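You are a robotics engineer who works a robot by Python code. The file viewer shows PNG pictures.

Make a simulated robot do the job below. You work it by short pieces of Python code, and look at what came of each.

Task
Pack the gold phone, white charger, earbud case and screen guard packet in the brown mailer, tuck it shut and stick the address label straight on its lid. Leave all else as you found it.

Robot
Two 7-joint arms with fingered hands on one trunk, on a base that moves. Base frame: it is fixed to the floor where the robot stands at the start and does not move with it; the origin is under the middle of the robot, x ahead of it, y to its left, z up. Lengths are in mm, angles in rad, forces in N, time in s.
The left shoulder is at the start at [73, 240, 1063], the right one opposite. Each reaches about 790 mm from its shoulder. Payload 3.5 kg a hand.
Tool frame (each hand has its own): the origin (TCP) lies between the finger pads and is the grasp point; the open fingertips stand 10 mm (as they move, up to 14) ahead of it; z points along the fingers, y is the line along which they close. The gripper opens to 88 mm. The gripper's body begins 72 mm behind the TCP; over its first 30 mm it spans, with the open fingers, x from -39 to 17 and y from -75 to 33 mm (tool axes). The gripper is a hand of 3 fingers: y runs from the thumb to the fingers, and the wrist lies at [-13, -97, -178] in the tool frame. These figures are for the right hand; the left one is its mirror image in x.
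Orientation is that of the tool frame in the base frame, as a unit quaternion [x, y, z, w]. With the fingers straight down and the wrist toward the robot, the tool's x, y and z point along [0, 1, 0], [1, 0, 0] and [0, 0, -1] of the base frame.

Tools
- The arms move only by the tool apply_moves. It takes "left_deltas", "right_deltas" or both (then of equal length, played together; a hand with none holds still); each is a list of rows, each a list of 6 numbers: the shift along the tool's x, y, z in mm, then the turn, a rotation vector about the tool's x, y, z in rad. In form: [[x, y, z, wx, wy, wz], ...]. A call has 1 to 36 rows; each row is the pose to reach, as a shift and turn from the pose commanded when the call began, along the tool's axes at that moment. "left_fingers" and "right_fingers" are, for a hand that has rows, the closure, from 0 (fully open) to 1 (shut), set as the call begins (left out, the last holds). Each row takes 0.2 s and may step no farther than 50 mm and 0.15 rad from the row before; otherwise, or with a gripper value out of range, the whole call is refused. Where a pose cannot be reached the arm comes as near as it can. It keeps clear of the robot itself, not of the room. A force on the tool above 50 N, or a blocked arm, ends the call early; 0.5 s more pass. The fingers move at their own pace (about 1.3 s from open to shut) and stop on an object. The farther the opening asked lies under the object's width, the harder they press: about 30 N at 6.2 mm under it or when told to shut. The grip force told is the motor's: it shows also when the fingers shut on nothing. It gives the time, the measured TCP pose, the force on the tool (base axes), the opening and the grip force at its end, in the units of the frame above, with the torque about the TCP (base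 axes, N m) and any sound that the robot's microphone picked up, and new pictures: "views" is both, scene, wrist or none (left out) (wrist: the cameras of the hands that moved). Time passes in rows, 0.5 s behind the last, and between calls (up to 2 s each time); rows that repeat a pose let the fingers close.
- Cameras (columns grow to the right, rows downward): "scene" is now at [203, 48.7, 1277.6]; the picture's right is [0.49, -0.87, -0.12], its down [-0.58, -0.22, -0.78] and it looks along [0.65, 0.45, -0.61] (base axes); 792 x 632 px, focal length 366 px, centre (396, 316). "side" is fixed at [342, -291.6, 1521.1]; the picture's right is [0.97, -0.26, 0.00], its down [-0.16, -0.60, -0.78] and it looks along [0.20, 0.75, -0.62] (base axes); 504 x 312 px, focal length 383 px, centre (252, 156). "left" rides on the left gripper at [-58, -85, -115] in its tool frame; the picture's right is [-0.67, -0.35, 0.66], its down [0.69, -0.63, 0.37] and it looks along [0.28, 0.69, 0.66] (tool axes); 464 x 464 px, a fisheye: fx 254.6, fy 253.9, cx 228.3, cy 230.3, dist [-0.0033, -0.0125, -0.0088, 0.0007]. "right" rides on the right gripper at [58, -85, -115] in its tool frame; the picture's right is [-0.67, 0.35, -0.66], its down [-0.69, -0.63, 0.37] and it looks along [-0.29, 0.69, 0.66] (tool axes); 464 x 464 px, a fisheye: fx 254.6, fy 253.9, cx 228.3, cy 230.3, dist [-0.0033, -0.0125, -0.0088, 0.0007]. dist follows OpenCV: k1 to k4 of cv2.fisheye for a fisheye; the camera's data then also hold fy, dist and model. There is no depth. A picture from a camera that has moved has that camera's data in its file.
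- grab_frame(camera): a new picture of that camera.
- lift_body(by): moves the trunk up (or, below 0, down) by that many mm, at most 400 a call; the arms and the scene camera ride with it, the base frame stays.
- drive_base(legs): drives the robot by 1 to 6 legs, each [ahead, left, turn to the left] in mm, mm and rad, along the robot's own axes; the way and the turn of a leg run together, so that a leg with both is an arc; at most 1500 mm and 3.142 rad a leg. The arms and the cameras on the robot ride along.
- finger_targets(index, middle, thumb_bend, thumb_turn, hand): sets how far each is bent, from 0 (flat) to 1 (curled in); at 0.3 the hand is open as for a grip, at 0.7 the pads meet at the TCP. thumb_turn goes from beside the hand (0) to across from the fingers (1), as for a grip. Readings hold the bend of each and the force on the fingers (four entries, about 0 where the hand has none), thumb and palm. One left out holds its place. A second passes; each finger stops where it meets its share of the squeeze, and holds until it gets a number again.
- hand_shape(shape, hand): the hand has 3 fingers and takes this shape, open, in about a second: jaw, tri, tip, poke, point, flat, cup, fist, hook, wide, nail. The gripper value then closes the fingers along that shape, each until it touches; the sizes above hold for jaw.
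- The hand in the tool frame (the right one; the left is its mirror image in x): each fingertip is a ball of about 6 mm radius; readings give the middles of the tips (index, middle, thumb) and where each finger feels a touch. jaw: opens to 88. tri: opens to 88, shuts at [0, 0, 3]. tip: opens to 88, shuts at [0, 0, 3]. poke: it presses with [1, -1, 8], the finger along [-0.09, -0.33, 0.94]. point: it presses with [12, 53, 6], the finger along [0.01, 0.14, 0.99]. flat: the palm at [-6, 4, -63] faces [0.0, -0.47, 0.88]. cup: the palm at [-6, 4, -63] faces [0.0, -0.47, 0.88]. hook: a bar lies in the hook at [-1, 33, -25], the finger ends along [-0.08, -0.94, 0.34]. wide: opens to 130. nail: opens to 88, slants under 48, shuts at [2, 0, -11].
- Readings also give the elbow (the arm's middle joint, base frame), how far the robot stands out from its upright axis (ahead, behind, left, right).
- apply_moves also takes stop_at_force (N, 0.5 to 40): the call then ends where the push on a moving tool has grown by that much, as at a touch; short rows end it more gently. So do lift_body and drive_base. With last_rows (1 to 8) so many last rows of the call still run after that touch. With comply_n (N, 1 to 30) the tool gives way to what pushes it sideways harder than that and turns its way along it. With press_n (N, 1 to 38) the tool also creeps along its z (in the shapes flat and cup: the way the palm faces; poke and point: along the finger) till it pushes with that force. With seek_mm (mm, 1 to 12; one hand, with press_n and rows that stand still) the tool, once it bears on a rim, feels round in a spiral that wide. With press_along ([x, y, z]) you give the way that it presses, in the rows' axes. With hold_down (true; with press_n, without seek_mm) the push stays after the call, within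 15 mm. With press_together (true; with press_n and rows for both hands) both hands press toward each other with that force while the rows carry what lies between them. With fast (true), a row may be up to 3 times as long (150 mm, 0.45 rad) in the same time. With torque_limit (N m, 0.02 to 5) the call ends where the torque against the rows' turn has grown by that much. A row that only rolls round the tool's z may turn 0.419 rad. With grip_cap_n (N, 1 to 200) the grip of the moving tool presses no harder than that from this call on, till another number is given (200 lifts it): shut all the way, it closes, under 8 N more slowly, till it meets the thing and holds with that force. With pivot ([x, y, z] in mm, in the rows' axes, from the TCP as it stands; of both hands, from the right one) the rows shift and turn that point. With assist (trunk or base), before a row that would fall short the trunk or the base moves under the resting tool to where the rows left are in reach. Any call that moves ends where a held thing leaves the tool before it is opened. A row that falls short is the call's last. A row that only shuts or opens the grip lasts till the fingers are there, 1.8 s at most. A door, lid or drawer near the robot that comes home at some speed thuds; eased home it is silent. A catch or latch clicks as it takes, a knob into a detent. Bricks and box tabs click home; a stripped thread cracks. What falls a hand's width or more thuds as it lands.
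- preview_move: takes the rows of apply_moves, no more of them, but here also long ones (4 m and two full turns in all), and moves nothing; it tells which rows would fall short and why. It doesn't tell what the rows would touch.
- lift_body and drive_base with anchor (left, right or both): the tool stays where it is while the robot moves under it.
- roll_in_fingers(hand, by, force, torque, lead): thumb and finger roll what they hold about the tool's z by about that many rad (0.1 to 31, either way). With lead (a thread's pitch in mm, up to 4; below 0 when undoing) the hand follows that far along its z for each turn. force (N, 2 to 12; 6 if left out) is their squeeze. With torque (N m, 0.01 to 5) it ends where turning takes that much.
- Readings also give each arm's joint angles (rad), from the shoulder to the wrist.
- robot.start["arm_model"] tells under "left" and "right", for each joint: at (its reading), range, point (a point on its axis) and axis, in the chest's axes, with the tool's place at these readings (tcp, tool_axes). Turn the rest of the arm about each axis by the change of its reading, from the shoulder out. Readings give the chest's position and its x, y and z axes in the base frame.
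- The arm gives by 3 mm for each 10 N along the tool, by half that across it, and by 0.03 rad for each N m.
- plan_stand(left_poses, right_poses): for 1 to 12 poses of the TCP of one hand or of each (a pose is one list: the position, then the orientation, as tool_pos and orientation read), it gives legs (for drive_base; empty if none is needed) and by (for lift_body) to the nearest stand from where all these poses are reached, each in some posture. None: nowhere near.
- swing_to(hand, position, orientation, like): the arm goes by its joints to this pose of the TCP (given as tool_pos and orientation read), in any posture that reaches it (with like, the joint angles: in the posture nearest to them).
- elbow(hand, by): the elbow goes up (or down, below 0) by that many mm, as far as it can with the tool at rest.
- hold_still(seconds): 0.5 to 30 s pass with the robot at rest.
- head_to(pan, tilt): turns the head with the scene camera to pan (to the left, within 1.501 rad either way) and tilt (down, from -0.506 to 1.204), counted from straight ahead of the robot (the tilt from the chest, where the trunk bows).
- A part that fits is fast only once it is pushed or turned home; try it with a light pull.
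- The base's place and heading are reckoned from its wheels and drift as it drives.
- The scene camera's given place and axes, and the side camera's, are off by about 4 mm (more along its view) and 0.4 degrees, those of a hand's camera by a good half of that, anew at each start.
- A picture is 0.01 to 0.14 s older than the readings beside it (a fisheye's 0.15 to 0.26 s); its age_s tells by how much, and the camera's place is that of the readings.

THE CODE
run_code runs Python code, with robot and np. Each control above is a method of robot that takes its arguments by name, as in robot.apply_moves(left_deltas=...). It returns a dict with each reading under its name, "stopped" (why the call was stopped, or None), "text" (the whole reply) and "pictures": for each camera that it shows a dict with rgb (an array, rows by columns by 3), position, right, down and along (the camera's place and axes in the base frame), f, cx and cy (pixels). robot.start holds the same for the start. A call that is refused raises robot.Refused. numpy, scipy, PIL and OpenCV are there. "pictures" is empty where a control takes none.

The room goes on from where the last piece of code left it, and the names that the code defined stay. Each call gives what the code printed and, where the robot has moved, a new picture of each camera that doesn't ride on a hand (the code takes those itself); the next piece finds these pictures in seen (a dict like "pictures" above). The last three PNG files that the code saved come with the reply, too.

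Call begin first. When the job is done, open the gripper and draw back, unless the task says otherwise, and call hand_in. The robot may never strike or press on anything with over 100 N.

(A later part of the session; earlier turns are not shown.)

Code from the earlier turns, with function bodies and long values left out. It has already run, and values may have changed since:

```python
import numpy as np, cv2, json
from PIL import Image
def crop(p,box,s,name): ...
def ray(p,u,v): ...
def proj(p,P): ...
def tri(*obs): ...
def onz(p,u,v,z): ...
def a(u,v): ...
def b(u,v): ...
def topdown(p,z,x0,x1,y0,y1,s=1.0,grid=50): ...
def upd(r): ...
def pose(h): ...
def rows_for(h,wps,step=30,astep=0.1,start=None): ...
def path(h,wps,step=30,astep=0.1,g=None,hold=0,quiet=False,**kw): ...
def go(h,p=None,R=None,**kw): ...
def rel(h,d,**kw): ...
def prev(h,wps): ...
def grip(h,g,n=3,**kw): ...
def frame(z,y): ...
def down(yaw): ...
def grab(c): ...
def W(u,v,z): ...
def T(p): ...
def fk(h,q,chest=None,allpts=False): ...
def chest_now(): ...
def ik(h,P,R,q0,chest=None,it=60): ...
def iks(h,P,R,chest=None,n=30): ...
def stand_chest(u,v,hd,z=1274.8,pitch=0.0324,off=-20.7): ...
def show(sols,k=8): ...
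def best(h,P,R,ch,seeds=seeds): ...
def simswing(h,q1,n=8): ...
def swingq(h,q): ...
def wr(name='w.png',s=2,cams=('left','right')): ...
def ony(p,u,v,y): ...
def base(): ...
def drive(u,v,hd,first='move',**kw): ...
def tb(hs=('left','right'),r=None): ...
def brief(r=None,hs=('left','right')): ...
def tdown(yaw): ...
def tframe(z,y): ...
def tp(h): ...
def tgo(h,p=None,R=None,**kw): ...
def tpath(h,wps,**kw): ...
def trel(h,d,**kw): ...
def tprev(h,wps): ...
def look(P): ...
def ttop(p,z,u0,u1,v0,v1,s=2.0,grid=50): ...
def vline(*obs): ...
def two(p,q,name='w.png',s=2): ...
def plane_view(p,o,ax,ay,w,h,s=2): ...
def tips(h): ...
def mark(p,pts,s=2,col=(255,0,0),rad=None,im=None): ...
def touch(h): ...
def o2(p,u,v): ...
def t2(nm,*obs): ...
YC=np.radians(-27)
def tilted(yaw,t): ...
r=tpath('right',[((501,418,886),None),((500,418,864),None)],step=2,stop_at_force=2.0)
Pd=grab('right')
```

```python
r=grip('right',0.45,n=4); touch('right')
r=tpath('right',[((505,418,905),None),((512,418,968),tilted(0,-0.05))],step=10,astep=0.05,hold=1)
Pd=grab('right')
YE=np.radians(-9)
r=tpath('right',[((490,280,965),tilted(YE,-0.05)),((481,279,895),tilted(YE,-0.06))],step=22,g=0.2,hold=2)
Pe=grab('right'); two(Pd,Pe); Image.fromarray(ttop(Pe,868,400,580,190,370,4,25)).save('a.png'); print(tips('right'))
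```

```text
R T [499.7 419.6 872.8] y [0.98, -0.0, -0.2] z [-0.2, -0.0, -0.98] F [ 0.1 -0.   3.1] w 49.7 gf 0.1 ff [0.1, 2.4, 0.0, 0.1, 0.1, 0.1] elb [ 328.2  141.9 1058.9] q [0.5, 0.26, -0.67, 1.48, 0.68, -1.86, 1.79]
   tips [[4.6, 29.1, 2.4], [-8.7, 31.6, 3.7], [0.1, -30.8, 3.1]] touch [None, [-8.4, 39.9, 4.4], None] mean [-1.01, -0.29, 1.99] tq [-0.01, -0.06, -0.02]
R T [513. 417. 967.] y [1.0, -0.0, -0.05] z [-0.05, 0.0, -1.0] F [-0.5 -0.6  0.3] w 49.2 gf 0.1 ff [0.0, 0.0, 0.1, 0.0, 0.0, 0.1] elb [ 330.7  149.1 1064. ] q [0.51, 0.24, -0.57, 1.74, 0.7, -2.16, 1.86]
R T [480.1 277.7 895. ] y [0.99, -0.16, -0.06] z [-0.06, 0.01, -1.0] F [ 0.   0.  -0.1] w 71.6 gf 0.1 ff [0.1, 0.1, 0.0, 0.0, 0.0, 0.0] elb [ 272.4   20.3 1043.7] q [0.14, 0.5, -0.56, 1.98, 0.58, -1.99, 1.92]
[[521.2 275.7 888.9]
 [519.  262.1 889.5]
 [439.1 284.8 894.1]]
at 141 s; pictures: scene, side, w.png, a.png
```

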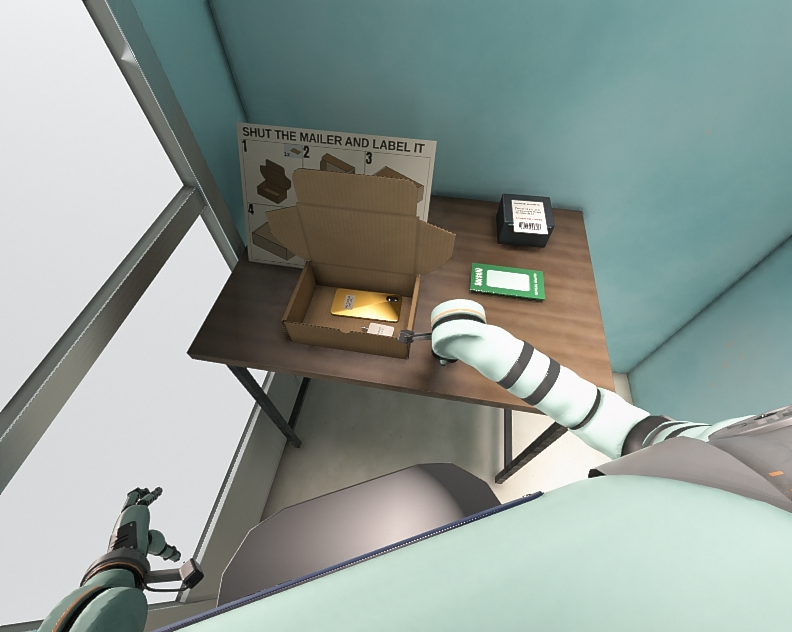

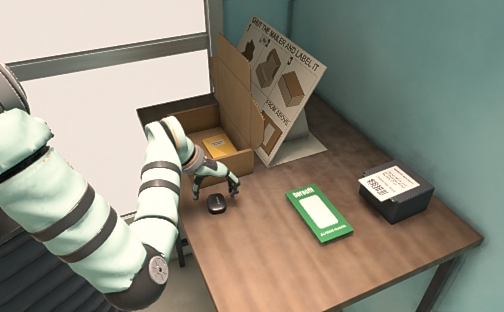

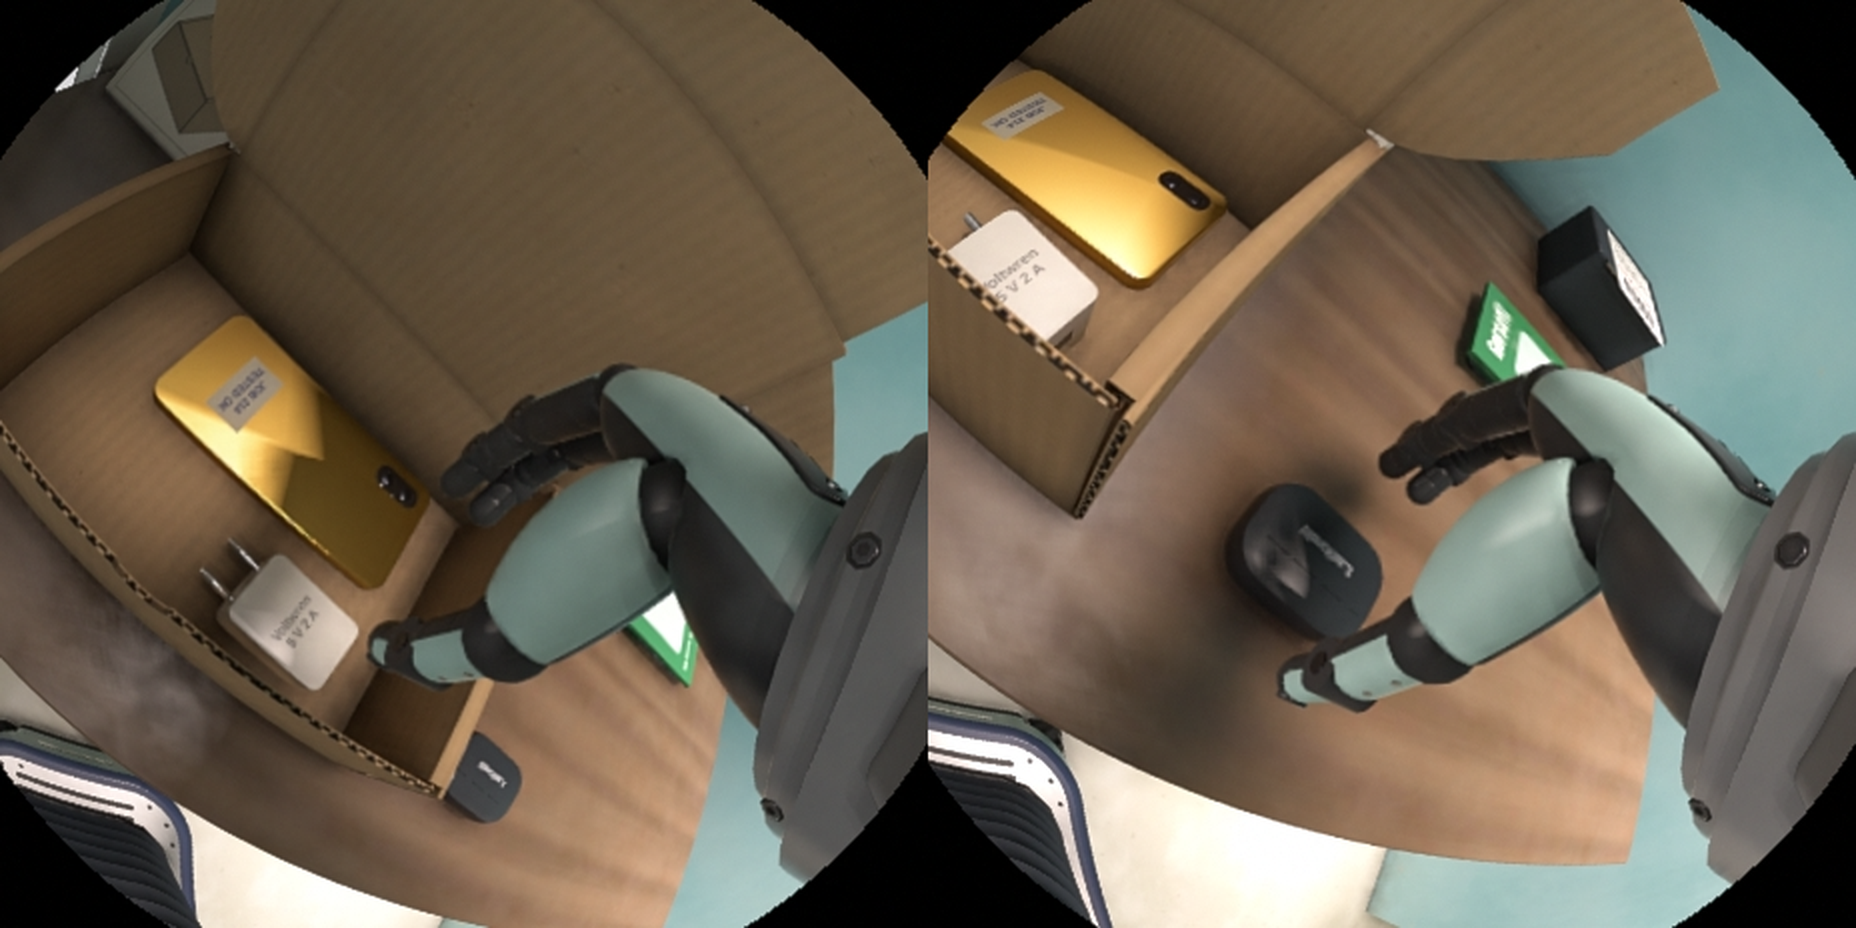

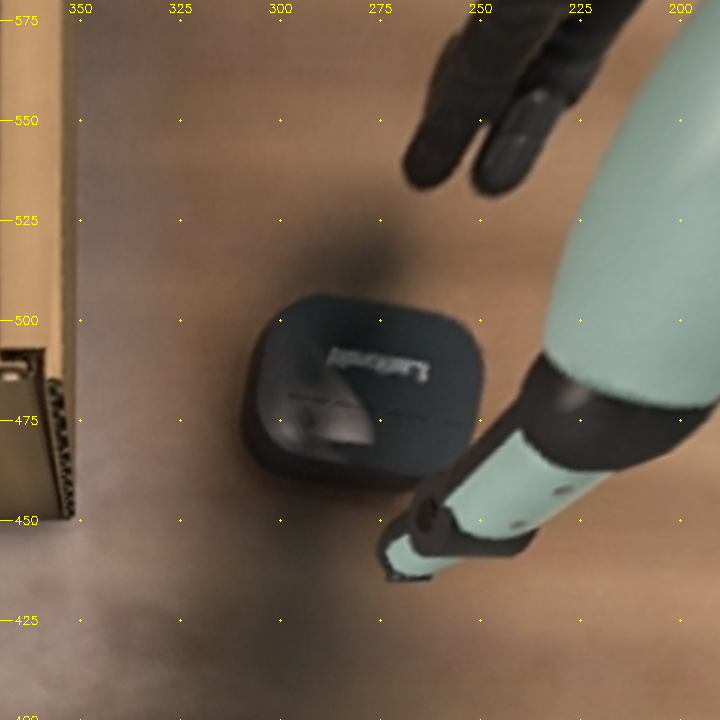

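```python
tgo('right',(482,280,863.5),tilted(YE,-0.03),step=6,hold=1); touch('right')
r=grip('right',0.8,n=7,grip_cap_n=12); touch('right')
r=trel('right',(0,0,20),step=6,hold=3); touch('right')
r=upd(robot.hold_still(seconds=1.5)); touch('right')
Pd=grab('right'); Image.fromarray(mark(Pd,tips('right'),rad=6)).save('a.png')
```

```text
R T [482.6 280.3 864.1] y [0.99, -0.16, -0.03] z [-0.03, 0.0, -1.0] F [ 0.1  0.9 -0.6] w 71.6 gf 0.1 ff [0.0, 0.1, 0.1, 0.0, 0.0, 0.1] elb [ 269.8   19.  1044.3] q [0.15, 0.51, -0.63, 1.88, 0.47, -1.84, 1.92]
   tips [[4.5, 41.2, 3.7], [-9.2, 41.2, 3.1], [0.6, -41.4, 3.3]] touch None mean None tq [-0.01, -0.02, -0.01]
R T [482.5 280.3 864.1] y [0.99, -0.16, -0.03] z [-0.03, 0.0, -1.0] F [-0.4  0.3  0. ] w 37.4 gf 12.3 ff [7.6, 4.5, 0.0, 0.0, 11.9, 0.1] elb [ 269.8   19.  1044.3] q [0.15, 0.51, -0.63, 1.88, 0.47, -1.84, 1.92]
   tips [[5.4, 23.8, 2.5], [-9.1, 24.3, 4.0], [0.0, -27.4, 1.9]] touch [[6.3, 20.5, 3.8], [-9.5, 20.1, 3.6], [-0.6, -24.6, 2.0]] mean [0.18, -0.07, 0.18] tq [-0.03, 0.0, -0.03]
R T [481.8 280.8 883.7] y [0.99, -0.16, -0.03] z [-0.03, 0.0, -1.0] F [-0.4 -0.4 -0.5] w 37.4 gf 12.6 ff [7.6, 4.4, 0.0, 0.0, 11.9, 0.0] elb [ 274.1   18.9 1043.1] q [0.15, 0.5, -0.6, 1.94, 0.52, -1.93, 1.93]
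   tips [[5.4, 23.8, 2.5], [-9.1, 24.3, 4.0], [0.0, -27.4, 1.9]] touch [[5.5, 20.9, 3.8], [-8.1, 19.1, 4.8], [-0.3, -25.0, 2.0]] mean [-0.01, -0.27, -0.23] tq [-0.01, 0.01, -0.01]
   tips [[5.4, 23.8, 2.5], [-9.1, 24.3, 4.0], [0.0, -27.4, 1.9]] touch [[4.8, 21.1, 3.6], [-8.4, 19.8, 3.7], [-0.3, -24.0, 1.7]] mean [-0.01, -0.08, -0.54] tq [0.0, 0.02, -0.01]
at 148 s; pictures: scene, side, a.png
```

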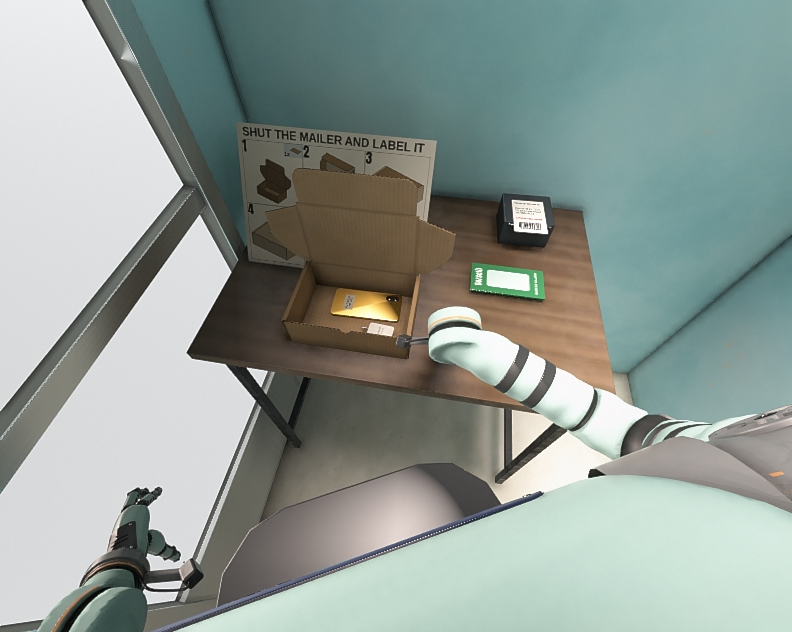

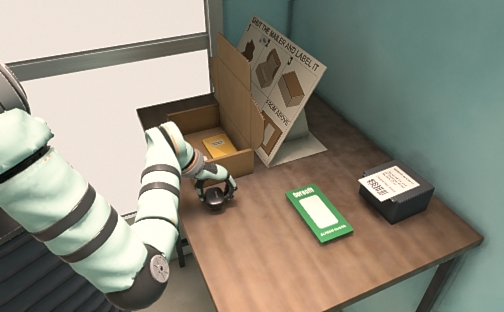

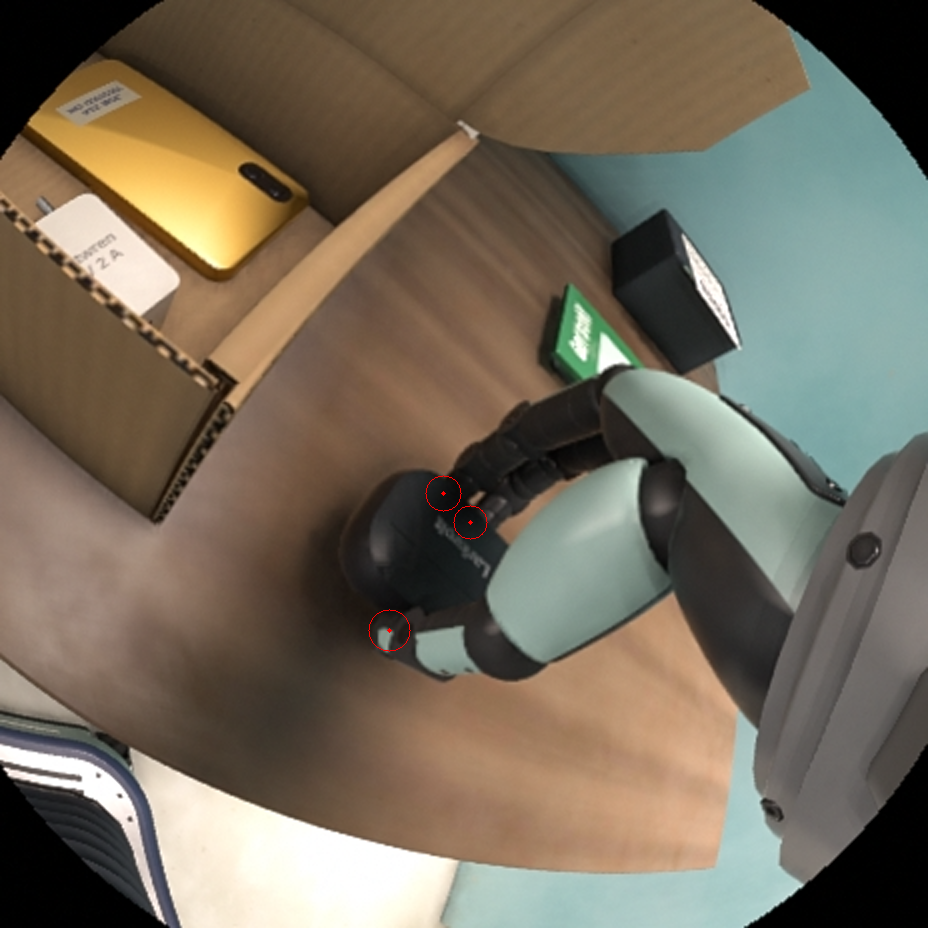

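```python
r=tpath('right',[((485,280,965),tilted(YE,-0.03)),((510,400,965),tilted(0,-0.05)),((512,515,965),tilted(0,-0.1))],step=22,astep=0.08)
assert not r['stopped']
r=tpath('right',[((510,515,925),tilted(0,-0.2)),((504,515,890),None)],step=10,astep=0.05,stop_at_force=3); touch('right')
assert not r['stopped']
r=tpath('right',[((501,515,880),None),((500,515,864),None)],step=2,stop_at_force=2.0); touch('right')
Pd=grab('right'); Image.fromarray(mark(Pd,tips('right'),rad=6)).save('a.png')
```

```text
R T [512.1 516.  964.9] y [0.99, -0.0, -0.11] z [-0.11, -0.0, -0.99] F [-0.2  0.1 -1.1] w 37.8 gf 11.9 ff [7.3, 4.7, 0.0, 0.1, 12.1, 0.0] elb [ 357.7  228.5 1110. ] q [0.8, 0.1, -0.7, 1.33, 0.77, -2.05, 1.96]
R T [504.8 516.3 889.8] y [0.98, 0.0, -0.19] z [-0.19, 0.0, -0.98] F [-1.4  0.4 -0.3] w 37.7 gf 12.6 ff [7.5, 4.4, 0.1, 0.0, 11.9, 0.1] elb [ 350.8  230.7 1104. ] q [0.78, 0.09, -0.79, 1.13, 0.72, -1.76, 1.88]
   tips [[5.4, 23.8, 2.5], [-9.2, 24.1, 3.1], [0.5, -28.6, 2.3]] touch [[5.0, 19.9, 3.9], [-8.1, 19.5, 2.8], [2.1, -24.1, 2.2]] mean None tq [-0.01, 0.0, 0.01]
R T [500.4 513.  869.6] y [0.98, 0.0, -0.19] z [-0.19, 0.0, -0.98] F [-1.  -0.   0.4] w 37.9 gf 11.7 ff [7.3, 5.3, 0.1, 0.0, 12.1, 0.1] elb [ 350.4  233.1 1101.8] q [0.77, 0.08, -0.82, 1.08, 0.68, -1.69, 1.87]
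  stopped: stopped in row 14 (right hand): the force on the tool changed by as much as was asked; the commanded pose now lies on the row's line, as far along as the tool got ["stopped in row 14 (right hand): the force on the tool changed by as much as was asked; the commanded pose now lies on the row's line, as far along as the tool got"]
   tips [[5.4, 23.8, 2.5], [-9.2, 24.1, 3.1], [0.5, -28.6, 2.3]] touch [[4.5, 19.5, 3.9], [-8.3, 22.7, 3.3], [1.1, -24.3, 1.7]] mean None tq [-0.03, 0.0, -0.03]
at 158 s; pictures: scene, side, a.png
```

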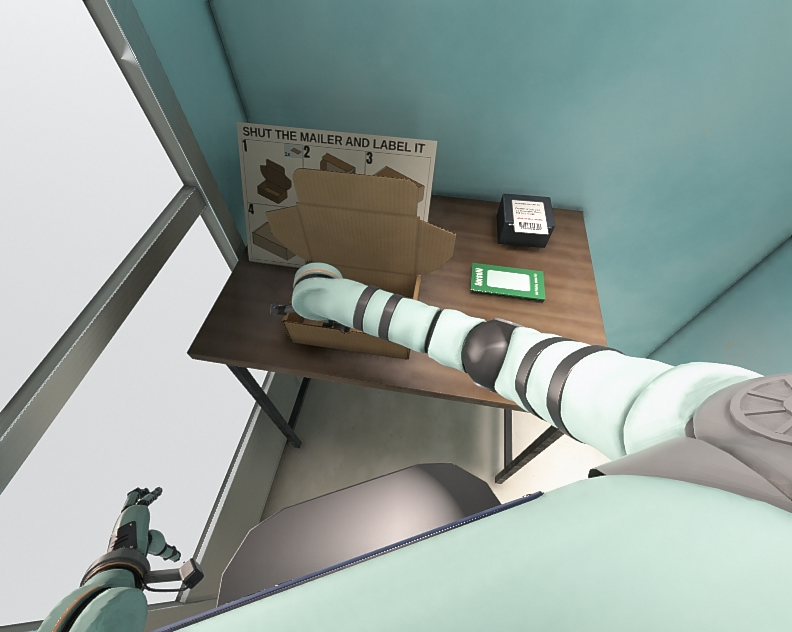

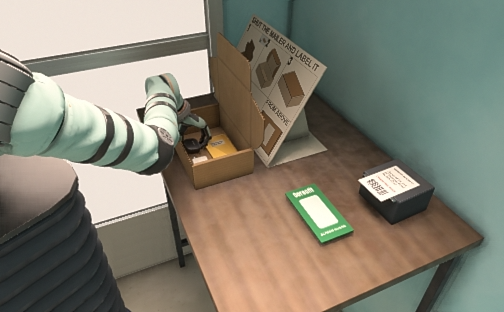

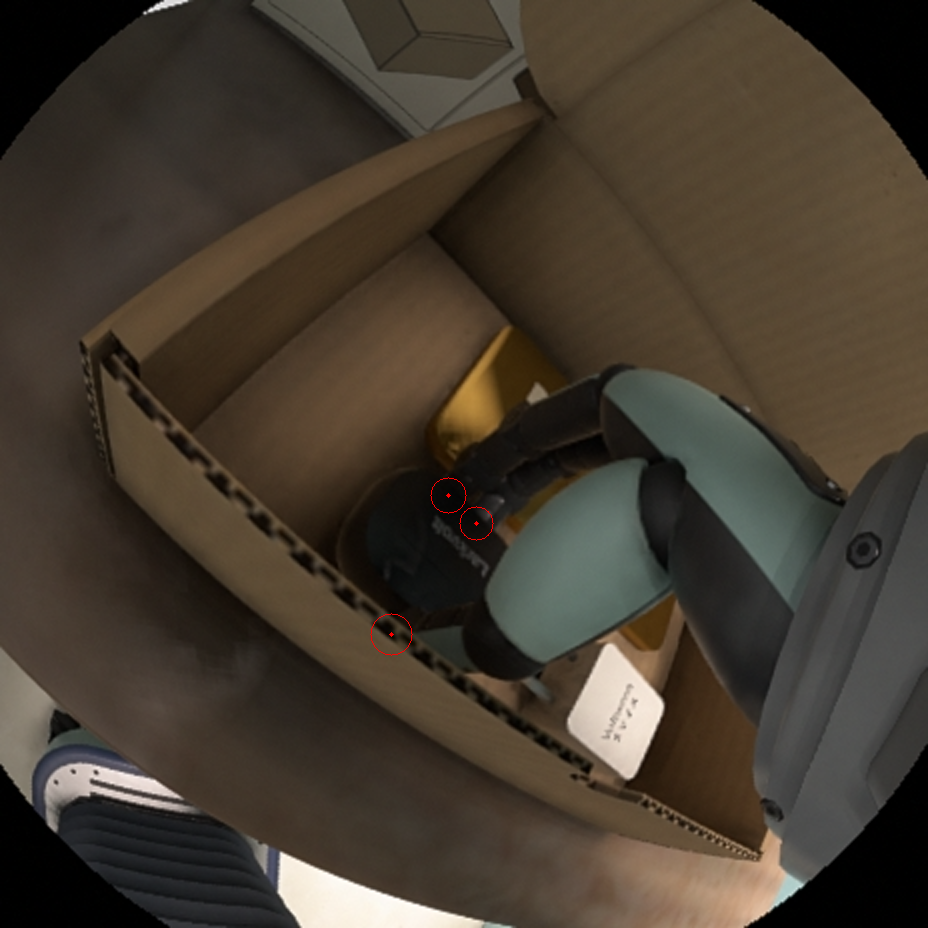

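```python
r=trel('right',(0,0,2),step=2)
r=grip('right',0.42,n=4); touch('right')
r=tpath('right',[((506,513,905),None),((512,505,968),tilted(0,-0.05))],step=10,astep=0.05,hold=1)
r=tgo('right',(515,430,975),tilted(0,0),hold=2); Pd=grab('right')
r=tpath('right',[((510,250,970),None),((600,150,930),None)],step=25,hold=2); K1=grab('right')
r=upd(robot.hand_shape(shape='wide',hand='right')); touch('right')
r=tgo('right',(685,155,905),tilted(0,0),step=20,hold=2); K2=grab('right')
two(Pd,K2); Image.fromarray(np.hstack([ttop(q,864,600,780,50,270,4,25) for q in (K1,K2)])).save('a.png'); print(tips('right'))
```

```text
R T [500.3 513.4 871.2] y [0.98, 0.0, -0.19] z [-0.19, 0.0, -0.98] F [0.1 0.5 0.5] w 37.9 gf 12.1 ff [7.3, 4.6, 0.0, 0.0, 12.0, 0.0] elb [ 347.1  229.6 1100.7] q [0.76, 0.09, -0.81, 1.09, 0.68, -1.7, 1.87]
R T [500.  513.5 871.7] y [0.98, 0.0, -0.19] z [-0.19, 0.0, -0.98] F [-0.3 -0.5  1. ] w 51.9 gf 0.0 ff [0.0, 1.5, 0.0, 0.1, 0.3, 0.0] elb [ 352.2  228.6 1101.4] q [0.76, 0.09, -0.81, 1.09, 0.68, -1.7, 1.87]
   tips [[4.4, 32.2, 2.5], [-8.5, 32.4, 3.1], [0.2, -31.3, 3.4]] touch [None, [-9.6, 41.4, 1.5], [-0.3, -45.4, -13.8]] mean [-0.29, 0.03, 0.32] tq [-0.03, -0.02, -0.03]
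R T [513.7 505.7 966.8] y [1.0, -0.0, -0.06] z [-0.06, 0.0, -1.0] F [ 1.2  0.2 -0.2] w 51.8 gf 0.0 ff [0.0, 0.1, 0.1, 0.0, 0.0, 0.0] elb [ 356.3  216.6 1103.8] q [0.76, 0.13, -0.71, 1.41, 0.73, -2.07, 1.97]
R T [514.  428.  974.4] y [1.0, 0.0, 0.0] z [0.0, -0.0, -1.0] F [ 0.1 -0.2  0.7] w 51.8 gf 0.0 ff [0.1, 0.1, 0.1, 0.1, 0.1, 0.0] elb [ 349.9  148.  1077.1] q [0.58, 0.29, -0.67, 1.73, 0.74, -2.18, 1.97]
R T [599.8 151.5 929.2] y [1.0, 0.0, 0.0] z [0.0, 0.0, -1.0] F [-0.2  0.2 -0.2] w 51.8 gf 0.1 ff [0.0, 0.1, 0.0, 0.0, 0.0, 0.0] elb [ 318.6  -83.  1139.3] q [0.15, 0.97, -0.4, 1.85, 0.77, -1.39, 1.47]
   tips [[5.3, 69.9, -12.0], [-8.8, 70.4, -10.3], [-1.1, -70.1, -12.3]] touch None mean None tq [-0.01, 0.0, 0.01]
R T [686.4 156.2 906.2] y [1.0, 0.0, 0.0] z [0.0, 0.0, -1.0] F [-0.4 -0.1  0.9] w 129.8 gf 0.1 ff [0.1, 0.1, 0.1, 0.0, 0.1, 0.1] elb [ 363.5  -28.4 1139.3] q [0.39, 0.88, -0.48, 1.41, 0.78, -1.17, 1.24]
[[756.3 161.8 918.2]
 [757.5 146.5 916.9]
 [615.4 156.1 918.5]]
at 171 s; pictures: scene, side, w.png, a.png
```

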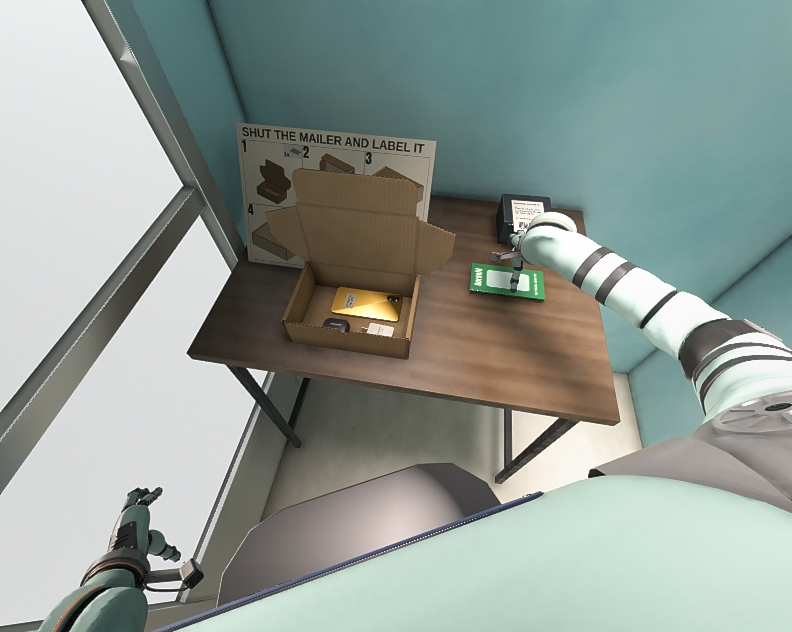

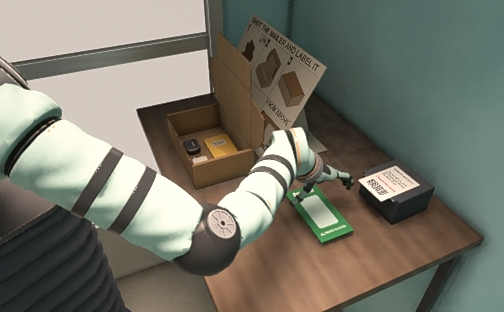

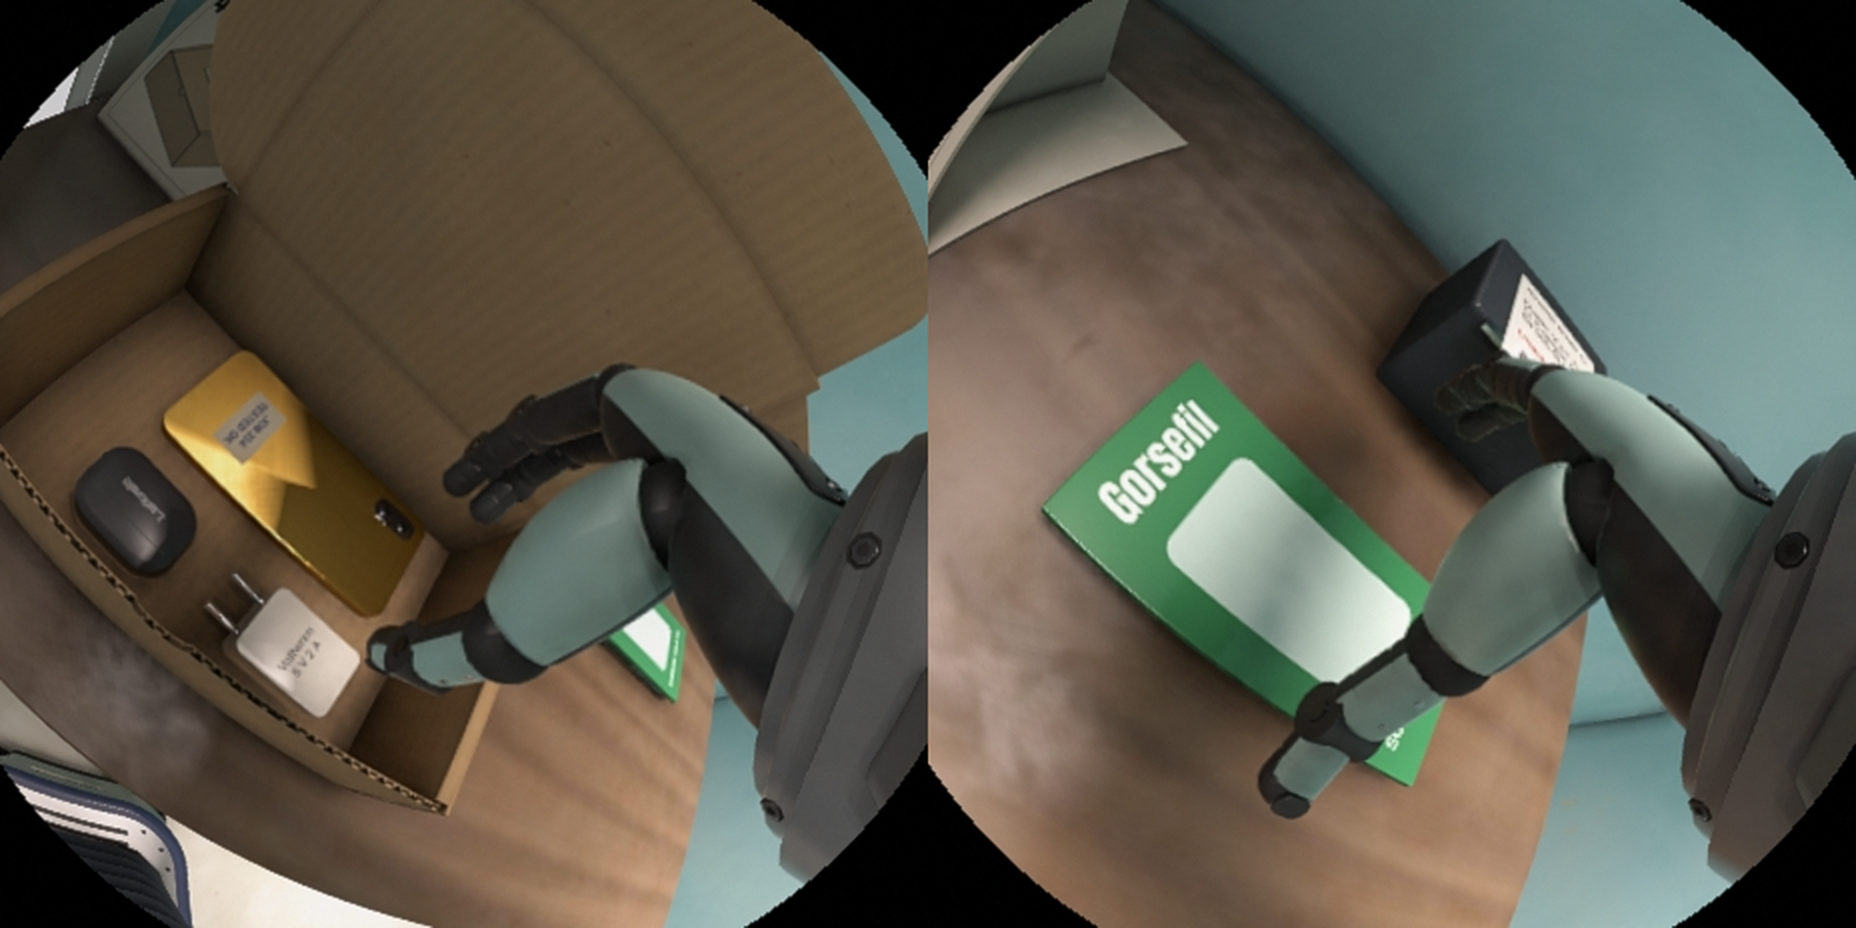

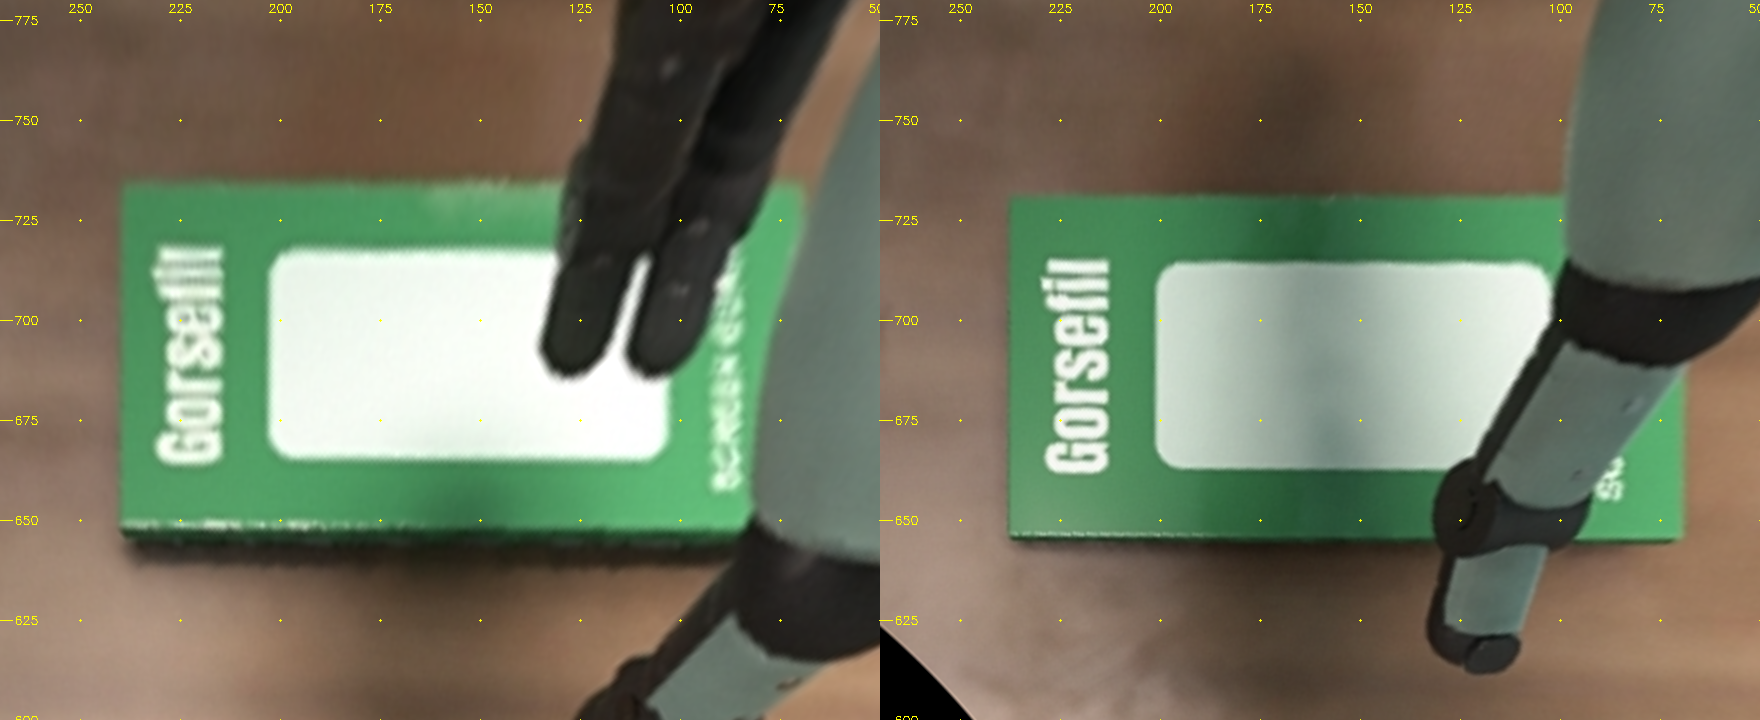

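```python
r=tgo('right',(688,156,880),tilted(0,0),step=8,g=0.23,hold=3); touch('right'); print(tips('right'))
K3=grab('right')
Image.fromarray(np.hstack([mark(K3,tips('right'),rad=6,s=720/464),ttop(K3,866,600,780,50,270,4,25)])).save('a.png')
```

```text
R T [688.5 155.3 880.1] y [1.0, -0.01, 0.0] z [0.0, -0.0, -1.0] F [-0.4  0.1  0.5] w 101.5 gf 0.1 ff [0.0, 0.0, 0.1, 0.0, 0.0, 0.0] elb [ 362.9  -21.3 1127.9] q [0.39, 0.84, -0.5, 1.33, 0.72, -1.1, 1.22]
   tips [[4.8, 54.0, -1.0], [-8.4, 55.7, -0.1], [0.0, -55.1, -1.7]] touch None mean [0.12, -0.54, 0.16] tq [0.01, -0.01, 0.02]
[[742.5 159.8 881.2]
 [744.1 146.6 880.4]
 [633.4 155.6 881.7]]
at 173 s; pictures: scene, side, a.png
```

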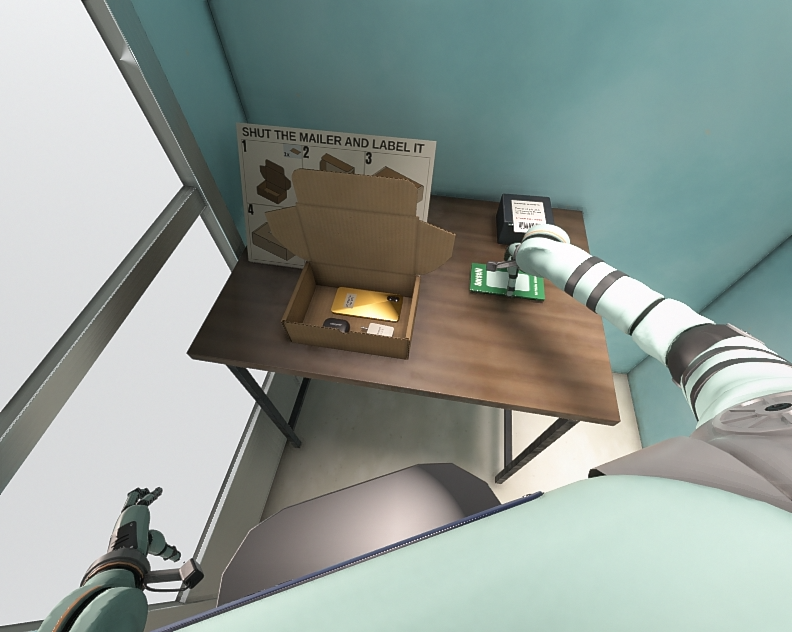

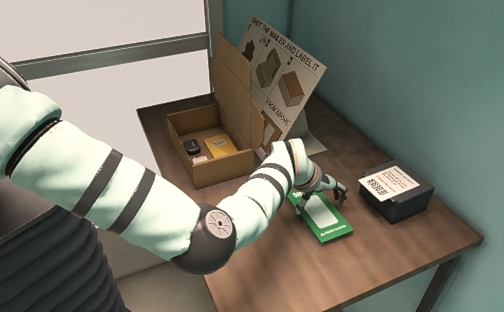

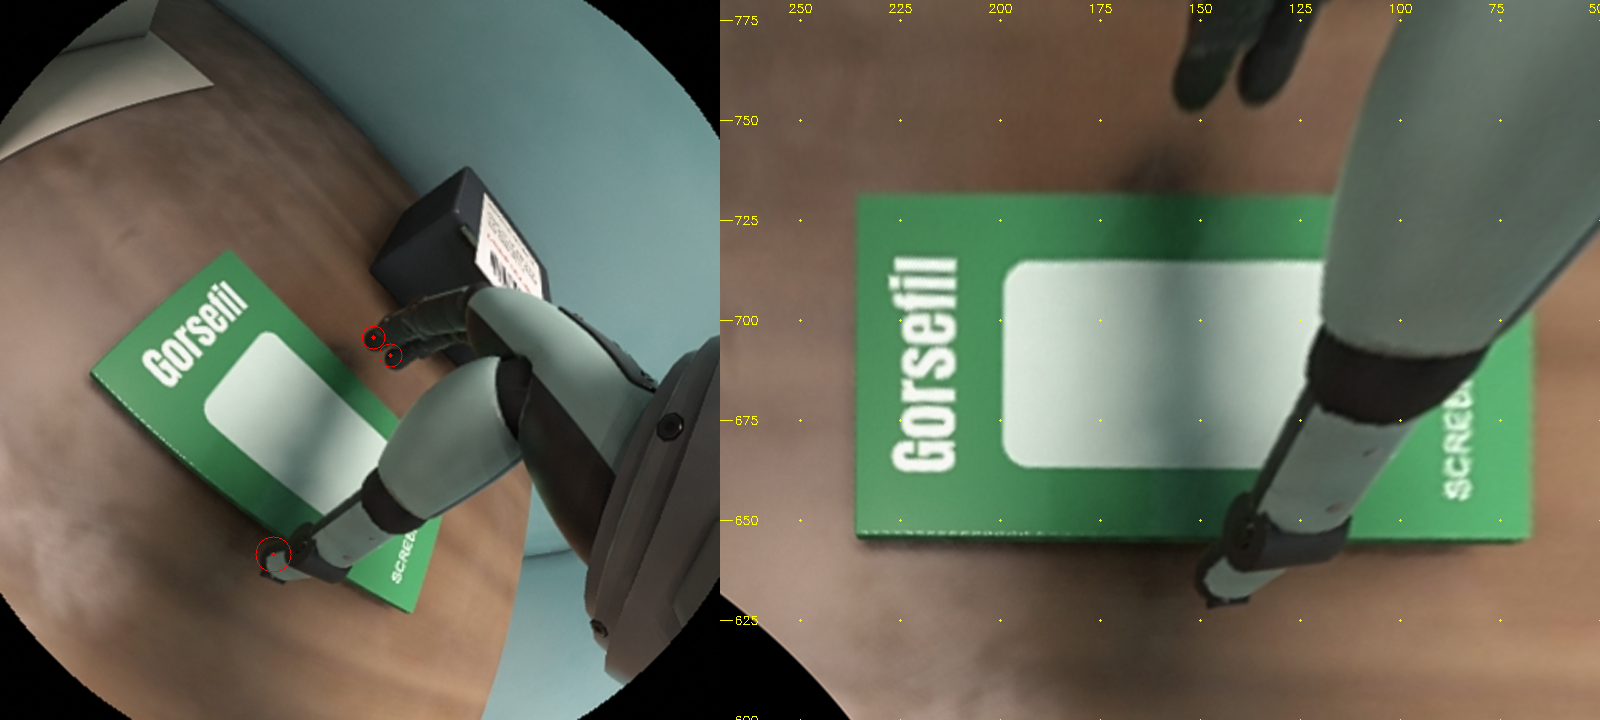

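```python
r=tpath('right',[((689,154,868),None,3),((689,154,852),None)],step=1.5,stop_at_force=2.0); touch('right')
r=trel('right',(0,0,1.5),step=2)
r=grip('right',0.55,n=6,grip_cap_n=9); touch('right')
r=trel('right',(0,0,12),step=4,hold=3); touch('right')
r=upd(robot.hold_still(seconds=3)); touch('right')
Pd=grab('right'); Image.fromarray(mark(Pd,tips('right'),rad=6)).save('a.png')
```

```text
R T [689.1 154.  856.7] y [1.0, -0.01, 0.0] z [0.0, -0.0, -1.0] F [-0.2 -0.4  0.1] w 100.0 gf 0.1 ff [0.0, 0.3, 0.0, 0.0, 0.1, 0.0] elb [ 363.6   -8.5 1120.6] q [0.4, 0.8, -0.52, 1.24, 0.66, -1.02, 1.19]
  stopped: stopped in row 13 (right hand): the force on the tool changed by as much as was asked; the commanded pose now lies on the row's line, as far along as the tool got ["stopped in row 13 (right hand): the force on the tool changed by as much as was asked; the commanded pose now lies on the row's line, as far along as the tool got"]
   tips [[5.4, 55.9, -1.4], [-8.4, 55.7, -0.1], [-0.2, -56.4, -2.0]] touch None mean None tq [0.0, -0.01, -0.03]
R T [688.2 154.  857.9] y [1.0, -0.01, 0.0] z [0.0, -0.0, -1.0] F [ 0.4  0.5 -0.8] w 100.0 gf 0.2 ff [0.0, 0.0, 0.0, 0.0, 0.0, 0.0] elb [ 362.3  -11.2 1119.5] q [0.4, 0.8, -0.52, 1.25, 0.67, -1.03, 1.2]
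R T [688.2 153.9 859.7] y [1.0, -0.01, 0.01] z [0.01, -0.0, -1.0] F [1.7 0.5 3.9] w 73.6 gf 9.1 ff [9.5, 5.1, 0.0, 0.1, 11.7, 0.0] elb [ 361.5  -10.9 1122.5] q [0.4, 0.8, -0.52, 1.25, 0.67, -1.03, 1.2]
   tips [[5.2, 43.0, 3.5], [-9.3, 41.4, 3.4], [-0.3, -50.1, 1.0]] touch [[4.9, 40.3, -2.7], [-7.4, 41.2, 2.8], [0.7, -43.3, -7.4]] mean [0.5, 0.19, 2.74] tq [-0.04, -0.1, 0.0]
R T [689.5 155.6 870.1] y [1.0, -0.01, 0.01] z [0.01, -0.0, -1.0] F [ 0.6 -0.2 -0.5] w 76.8 gf 9.4 ff [9.5, 2.1, 0.0, 0.0, 11.1, 0.0] elb [ 364.5  -12.4 1120.8] q [0.4, 0.82, -0.51, 1.29, 0.69, -1.06, 1.2]
   tips [[5.2, 43.0, 3.5], [-9.4, 40.4, 3.0], [0.0, -51.5, 0.3]] touch [[6.2, 40.5, -1.6], [-9.2, 39.8, -2.9], [-0.4, -43.8, -4.3]] mean [0.04, -0.39, 0.03] tq [-0.01, -0.02, 0.0]
   tips [[6.0, 42.4, 2.4], [-8.8, 41.5, 3.0], [0.0, -49.2, 1.7]] touch [[5.4, 40.5, -2.9], [-8.2, 41.6, -3.7], [0.3, -43.3, -4.5]] mean [0.18, -0.06, -0.19] tq [0.02, 0.02, 0.03]
at 183 s; pictures: scene, side, a.png
```

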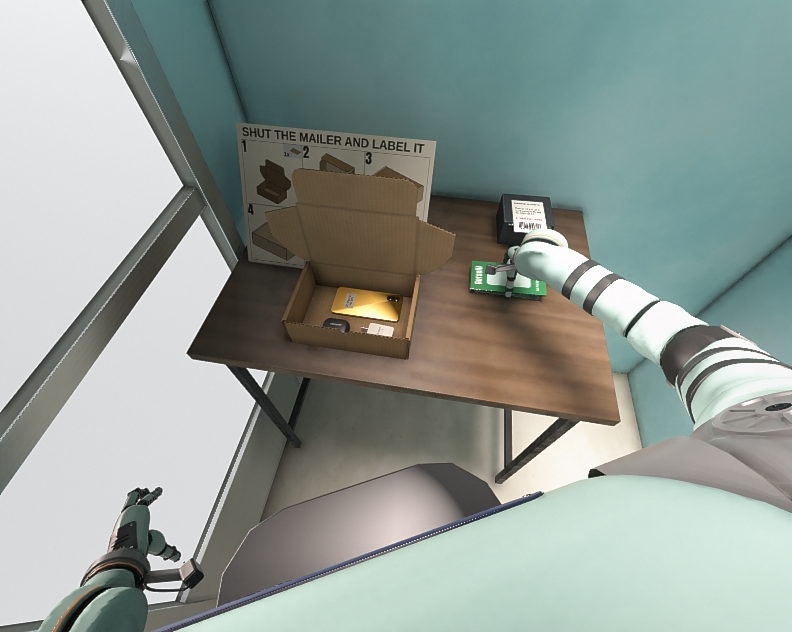

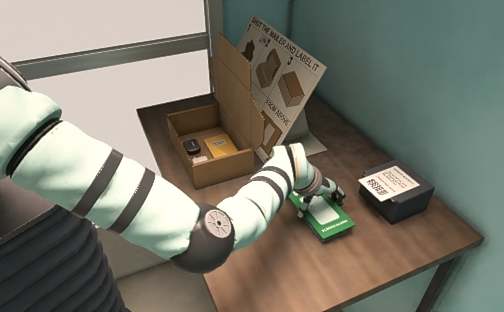

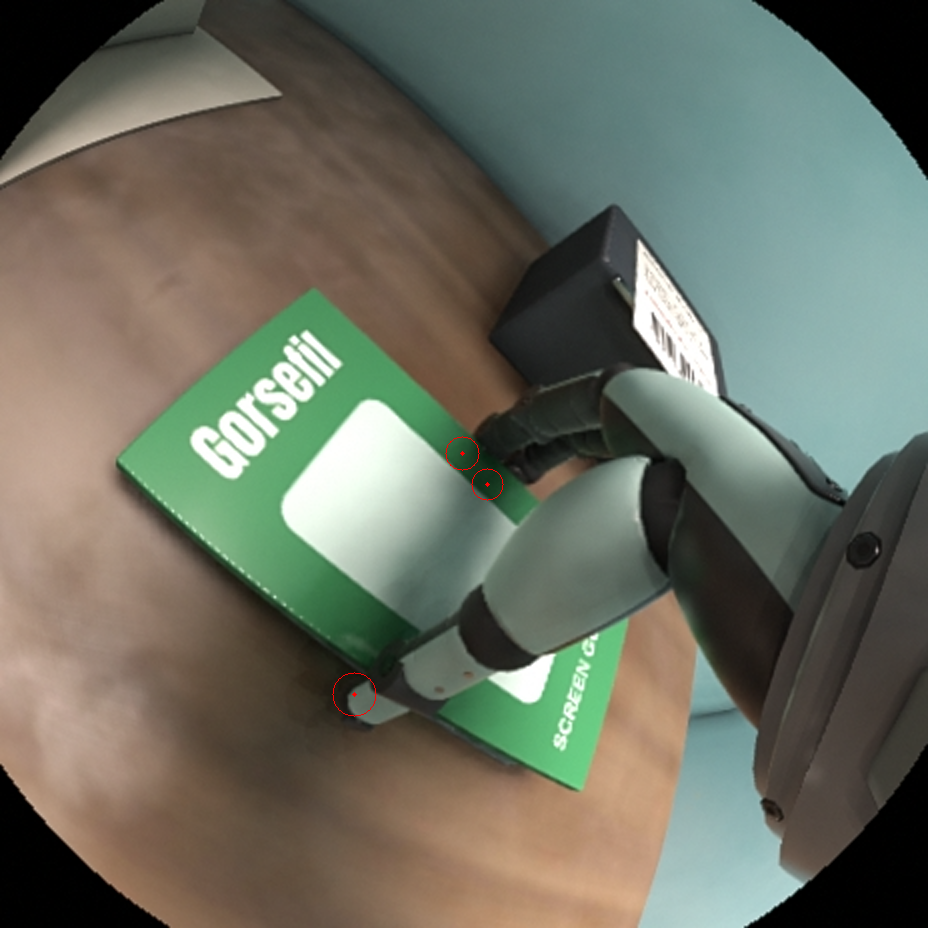

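```python
r=tpath('right',[((689,156,900),None),((600,200,940),None)],step=12,hold=2); touch('right')
Pd=grab('right'); Image.fromarray(mark(Pd,tips('right'),rad=6)).save('a.png')
crop(grab('side'),(230,150,400,270),6,'b.png')
```

```text
R T [599.  198.7 940.5] y [1.0, -0.01, 0.01] z [0.01, -0.0, -1.0] F [0.1 1.  0.2] w 76.6 gf 9.1 ff [9.8, 1.9, 0.1, 0.0, 11.4, 0.0] elb [ 336.6  -44.4 1118.2] q [0.25, 0.87, -0.44, 1.85, 0.77, -1.56, 1.55]
   tips [[6.0, 42.4, 2.4], [-8.2, 41.3, 3.2], [0.0, -49.2, 1.7]] touch [[6.3, 41.0, -3.1], [-9.4, 40.9, -4.2], [1.0, -42.9, -3.9]] mean [0.02, 0.13, -0.2] tq [0.01, -0.01, -0.01]
at 186 s; pictures: scene, side, a.png, b.png
```

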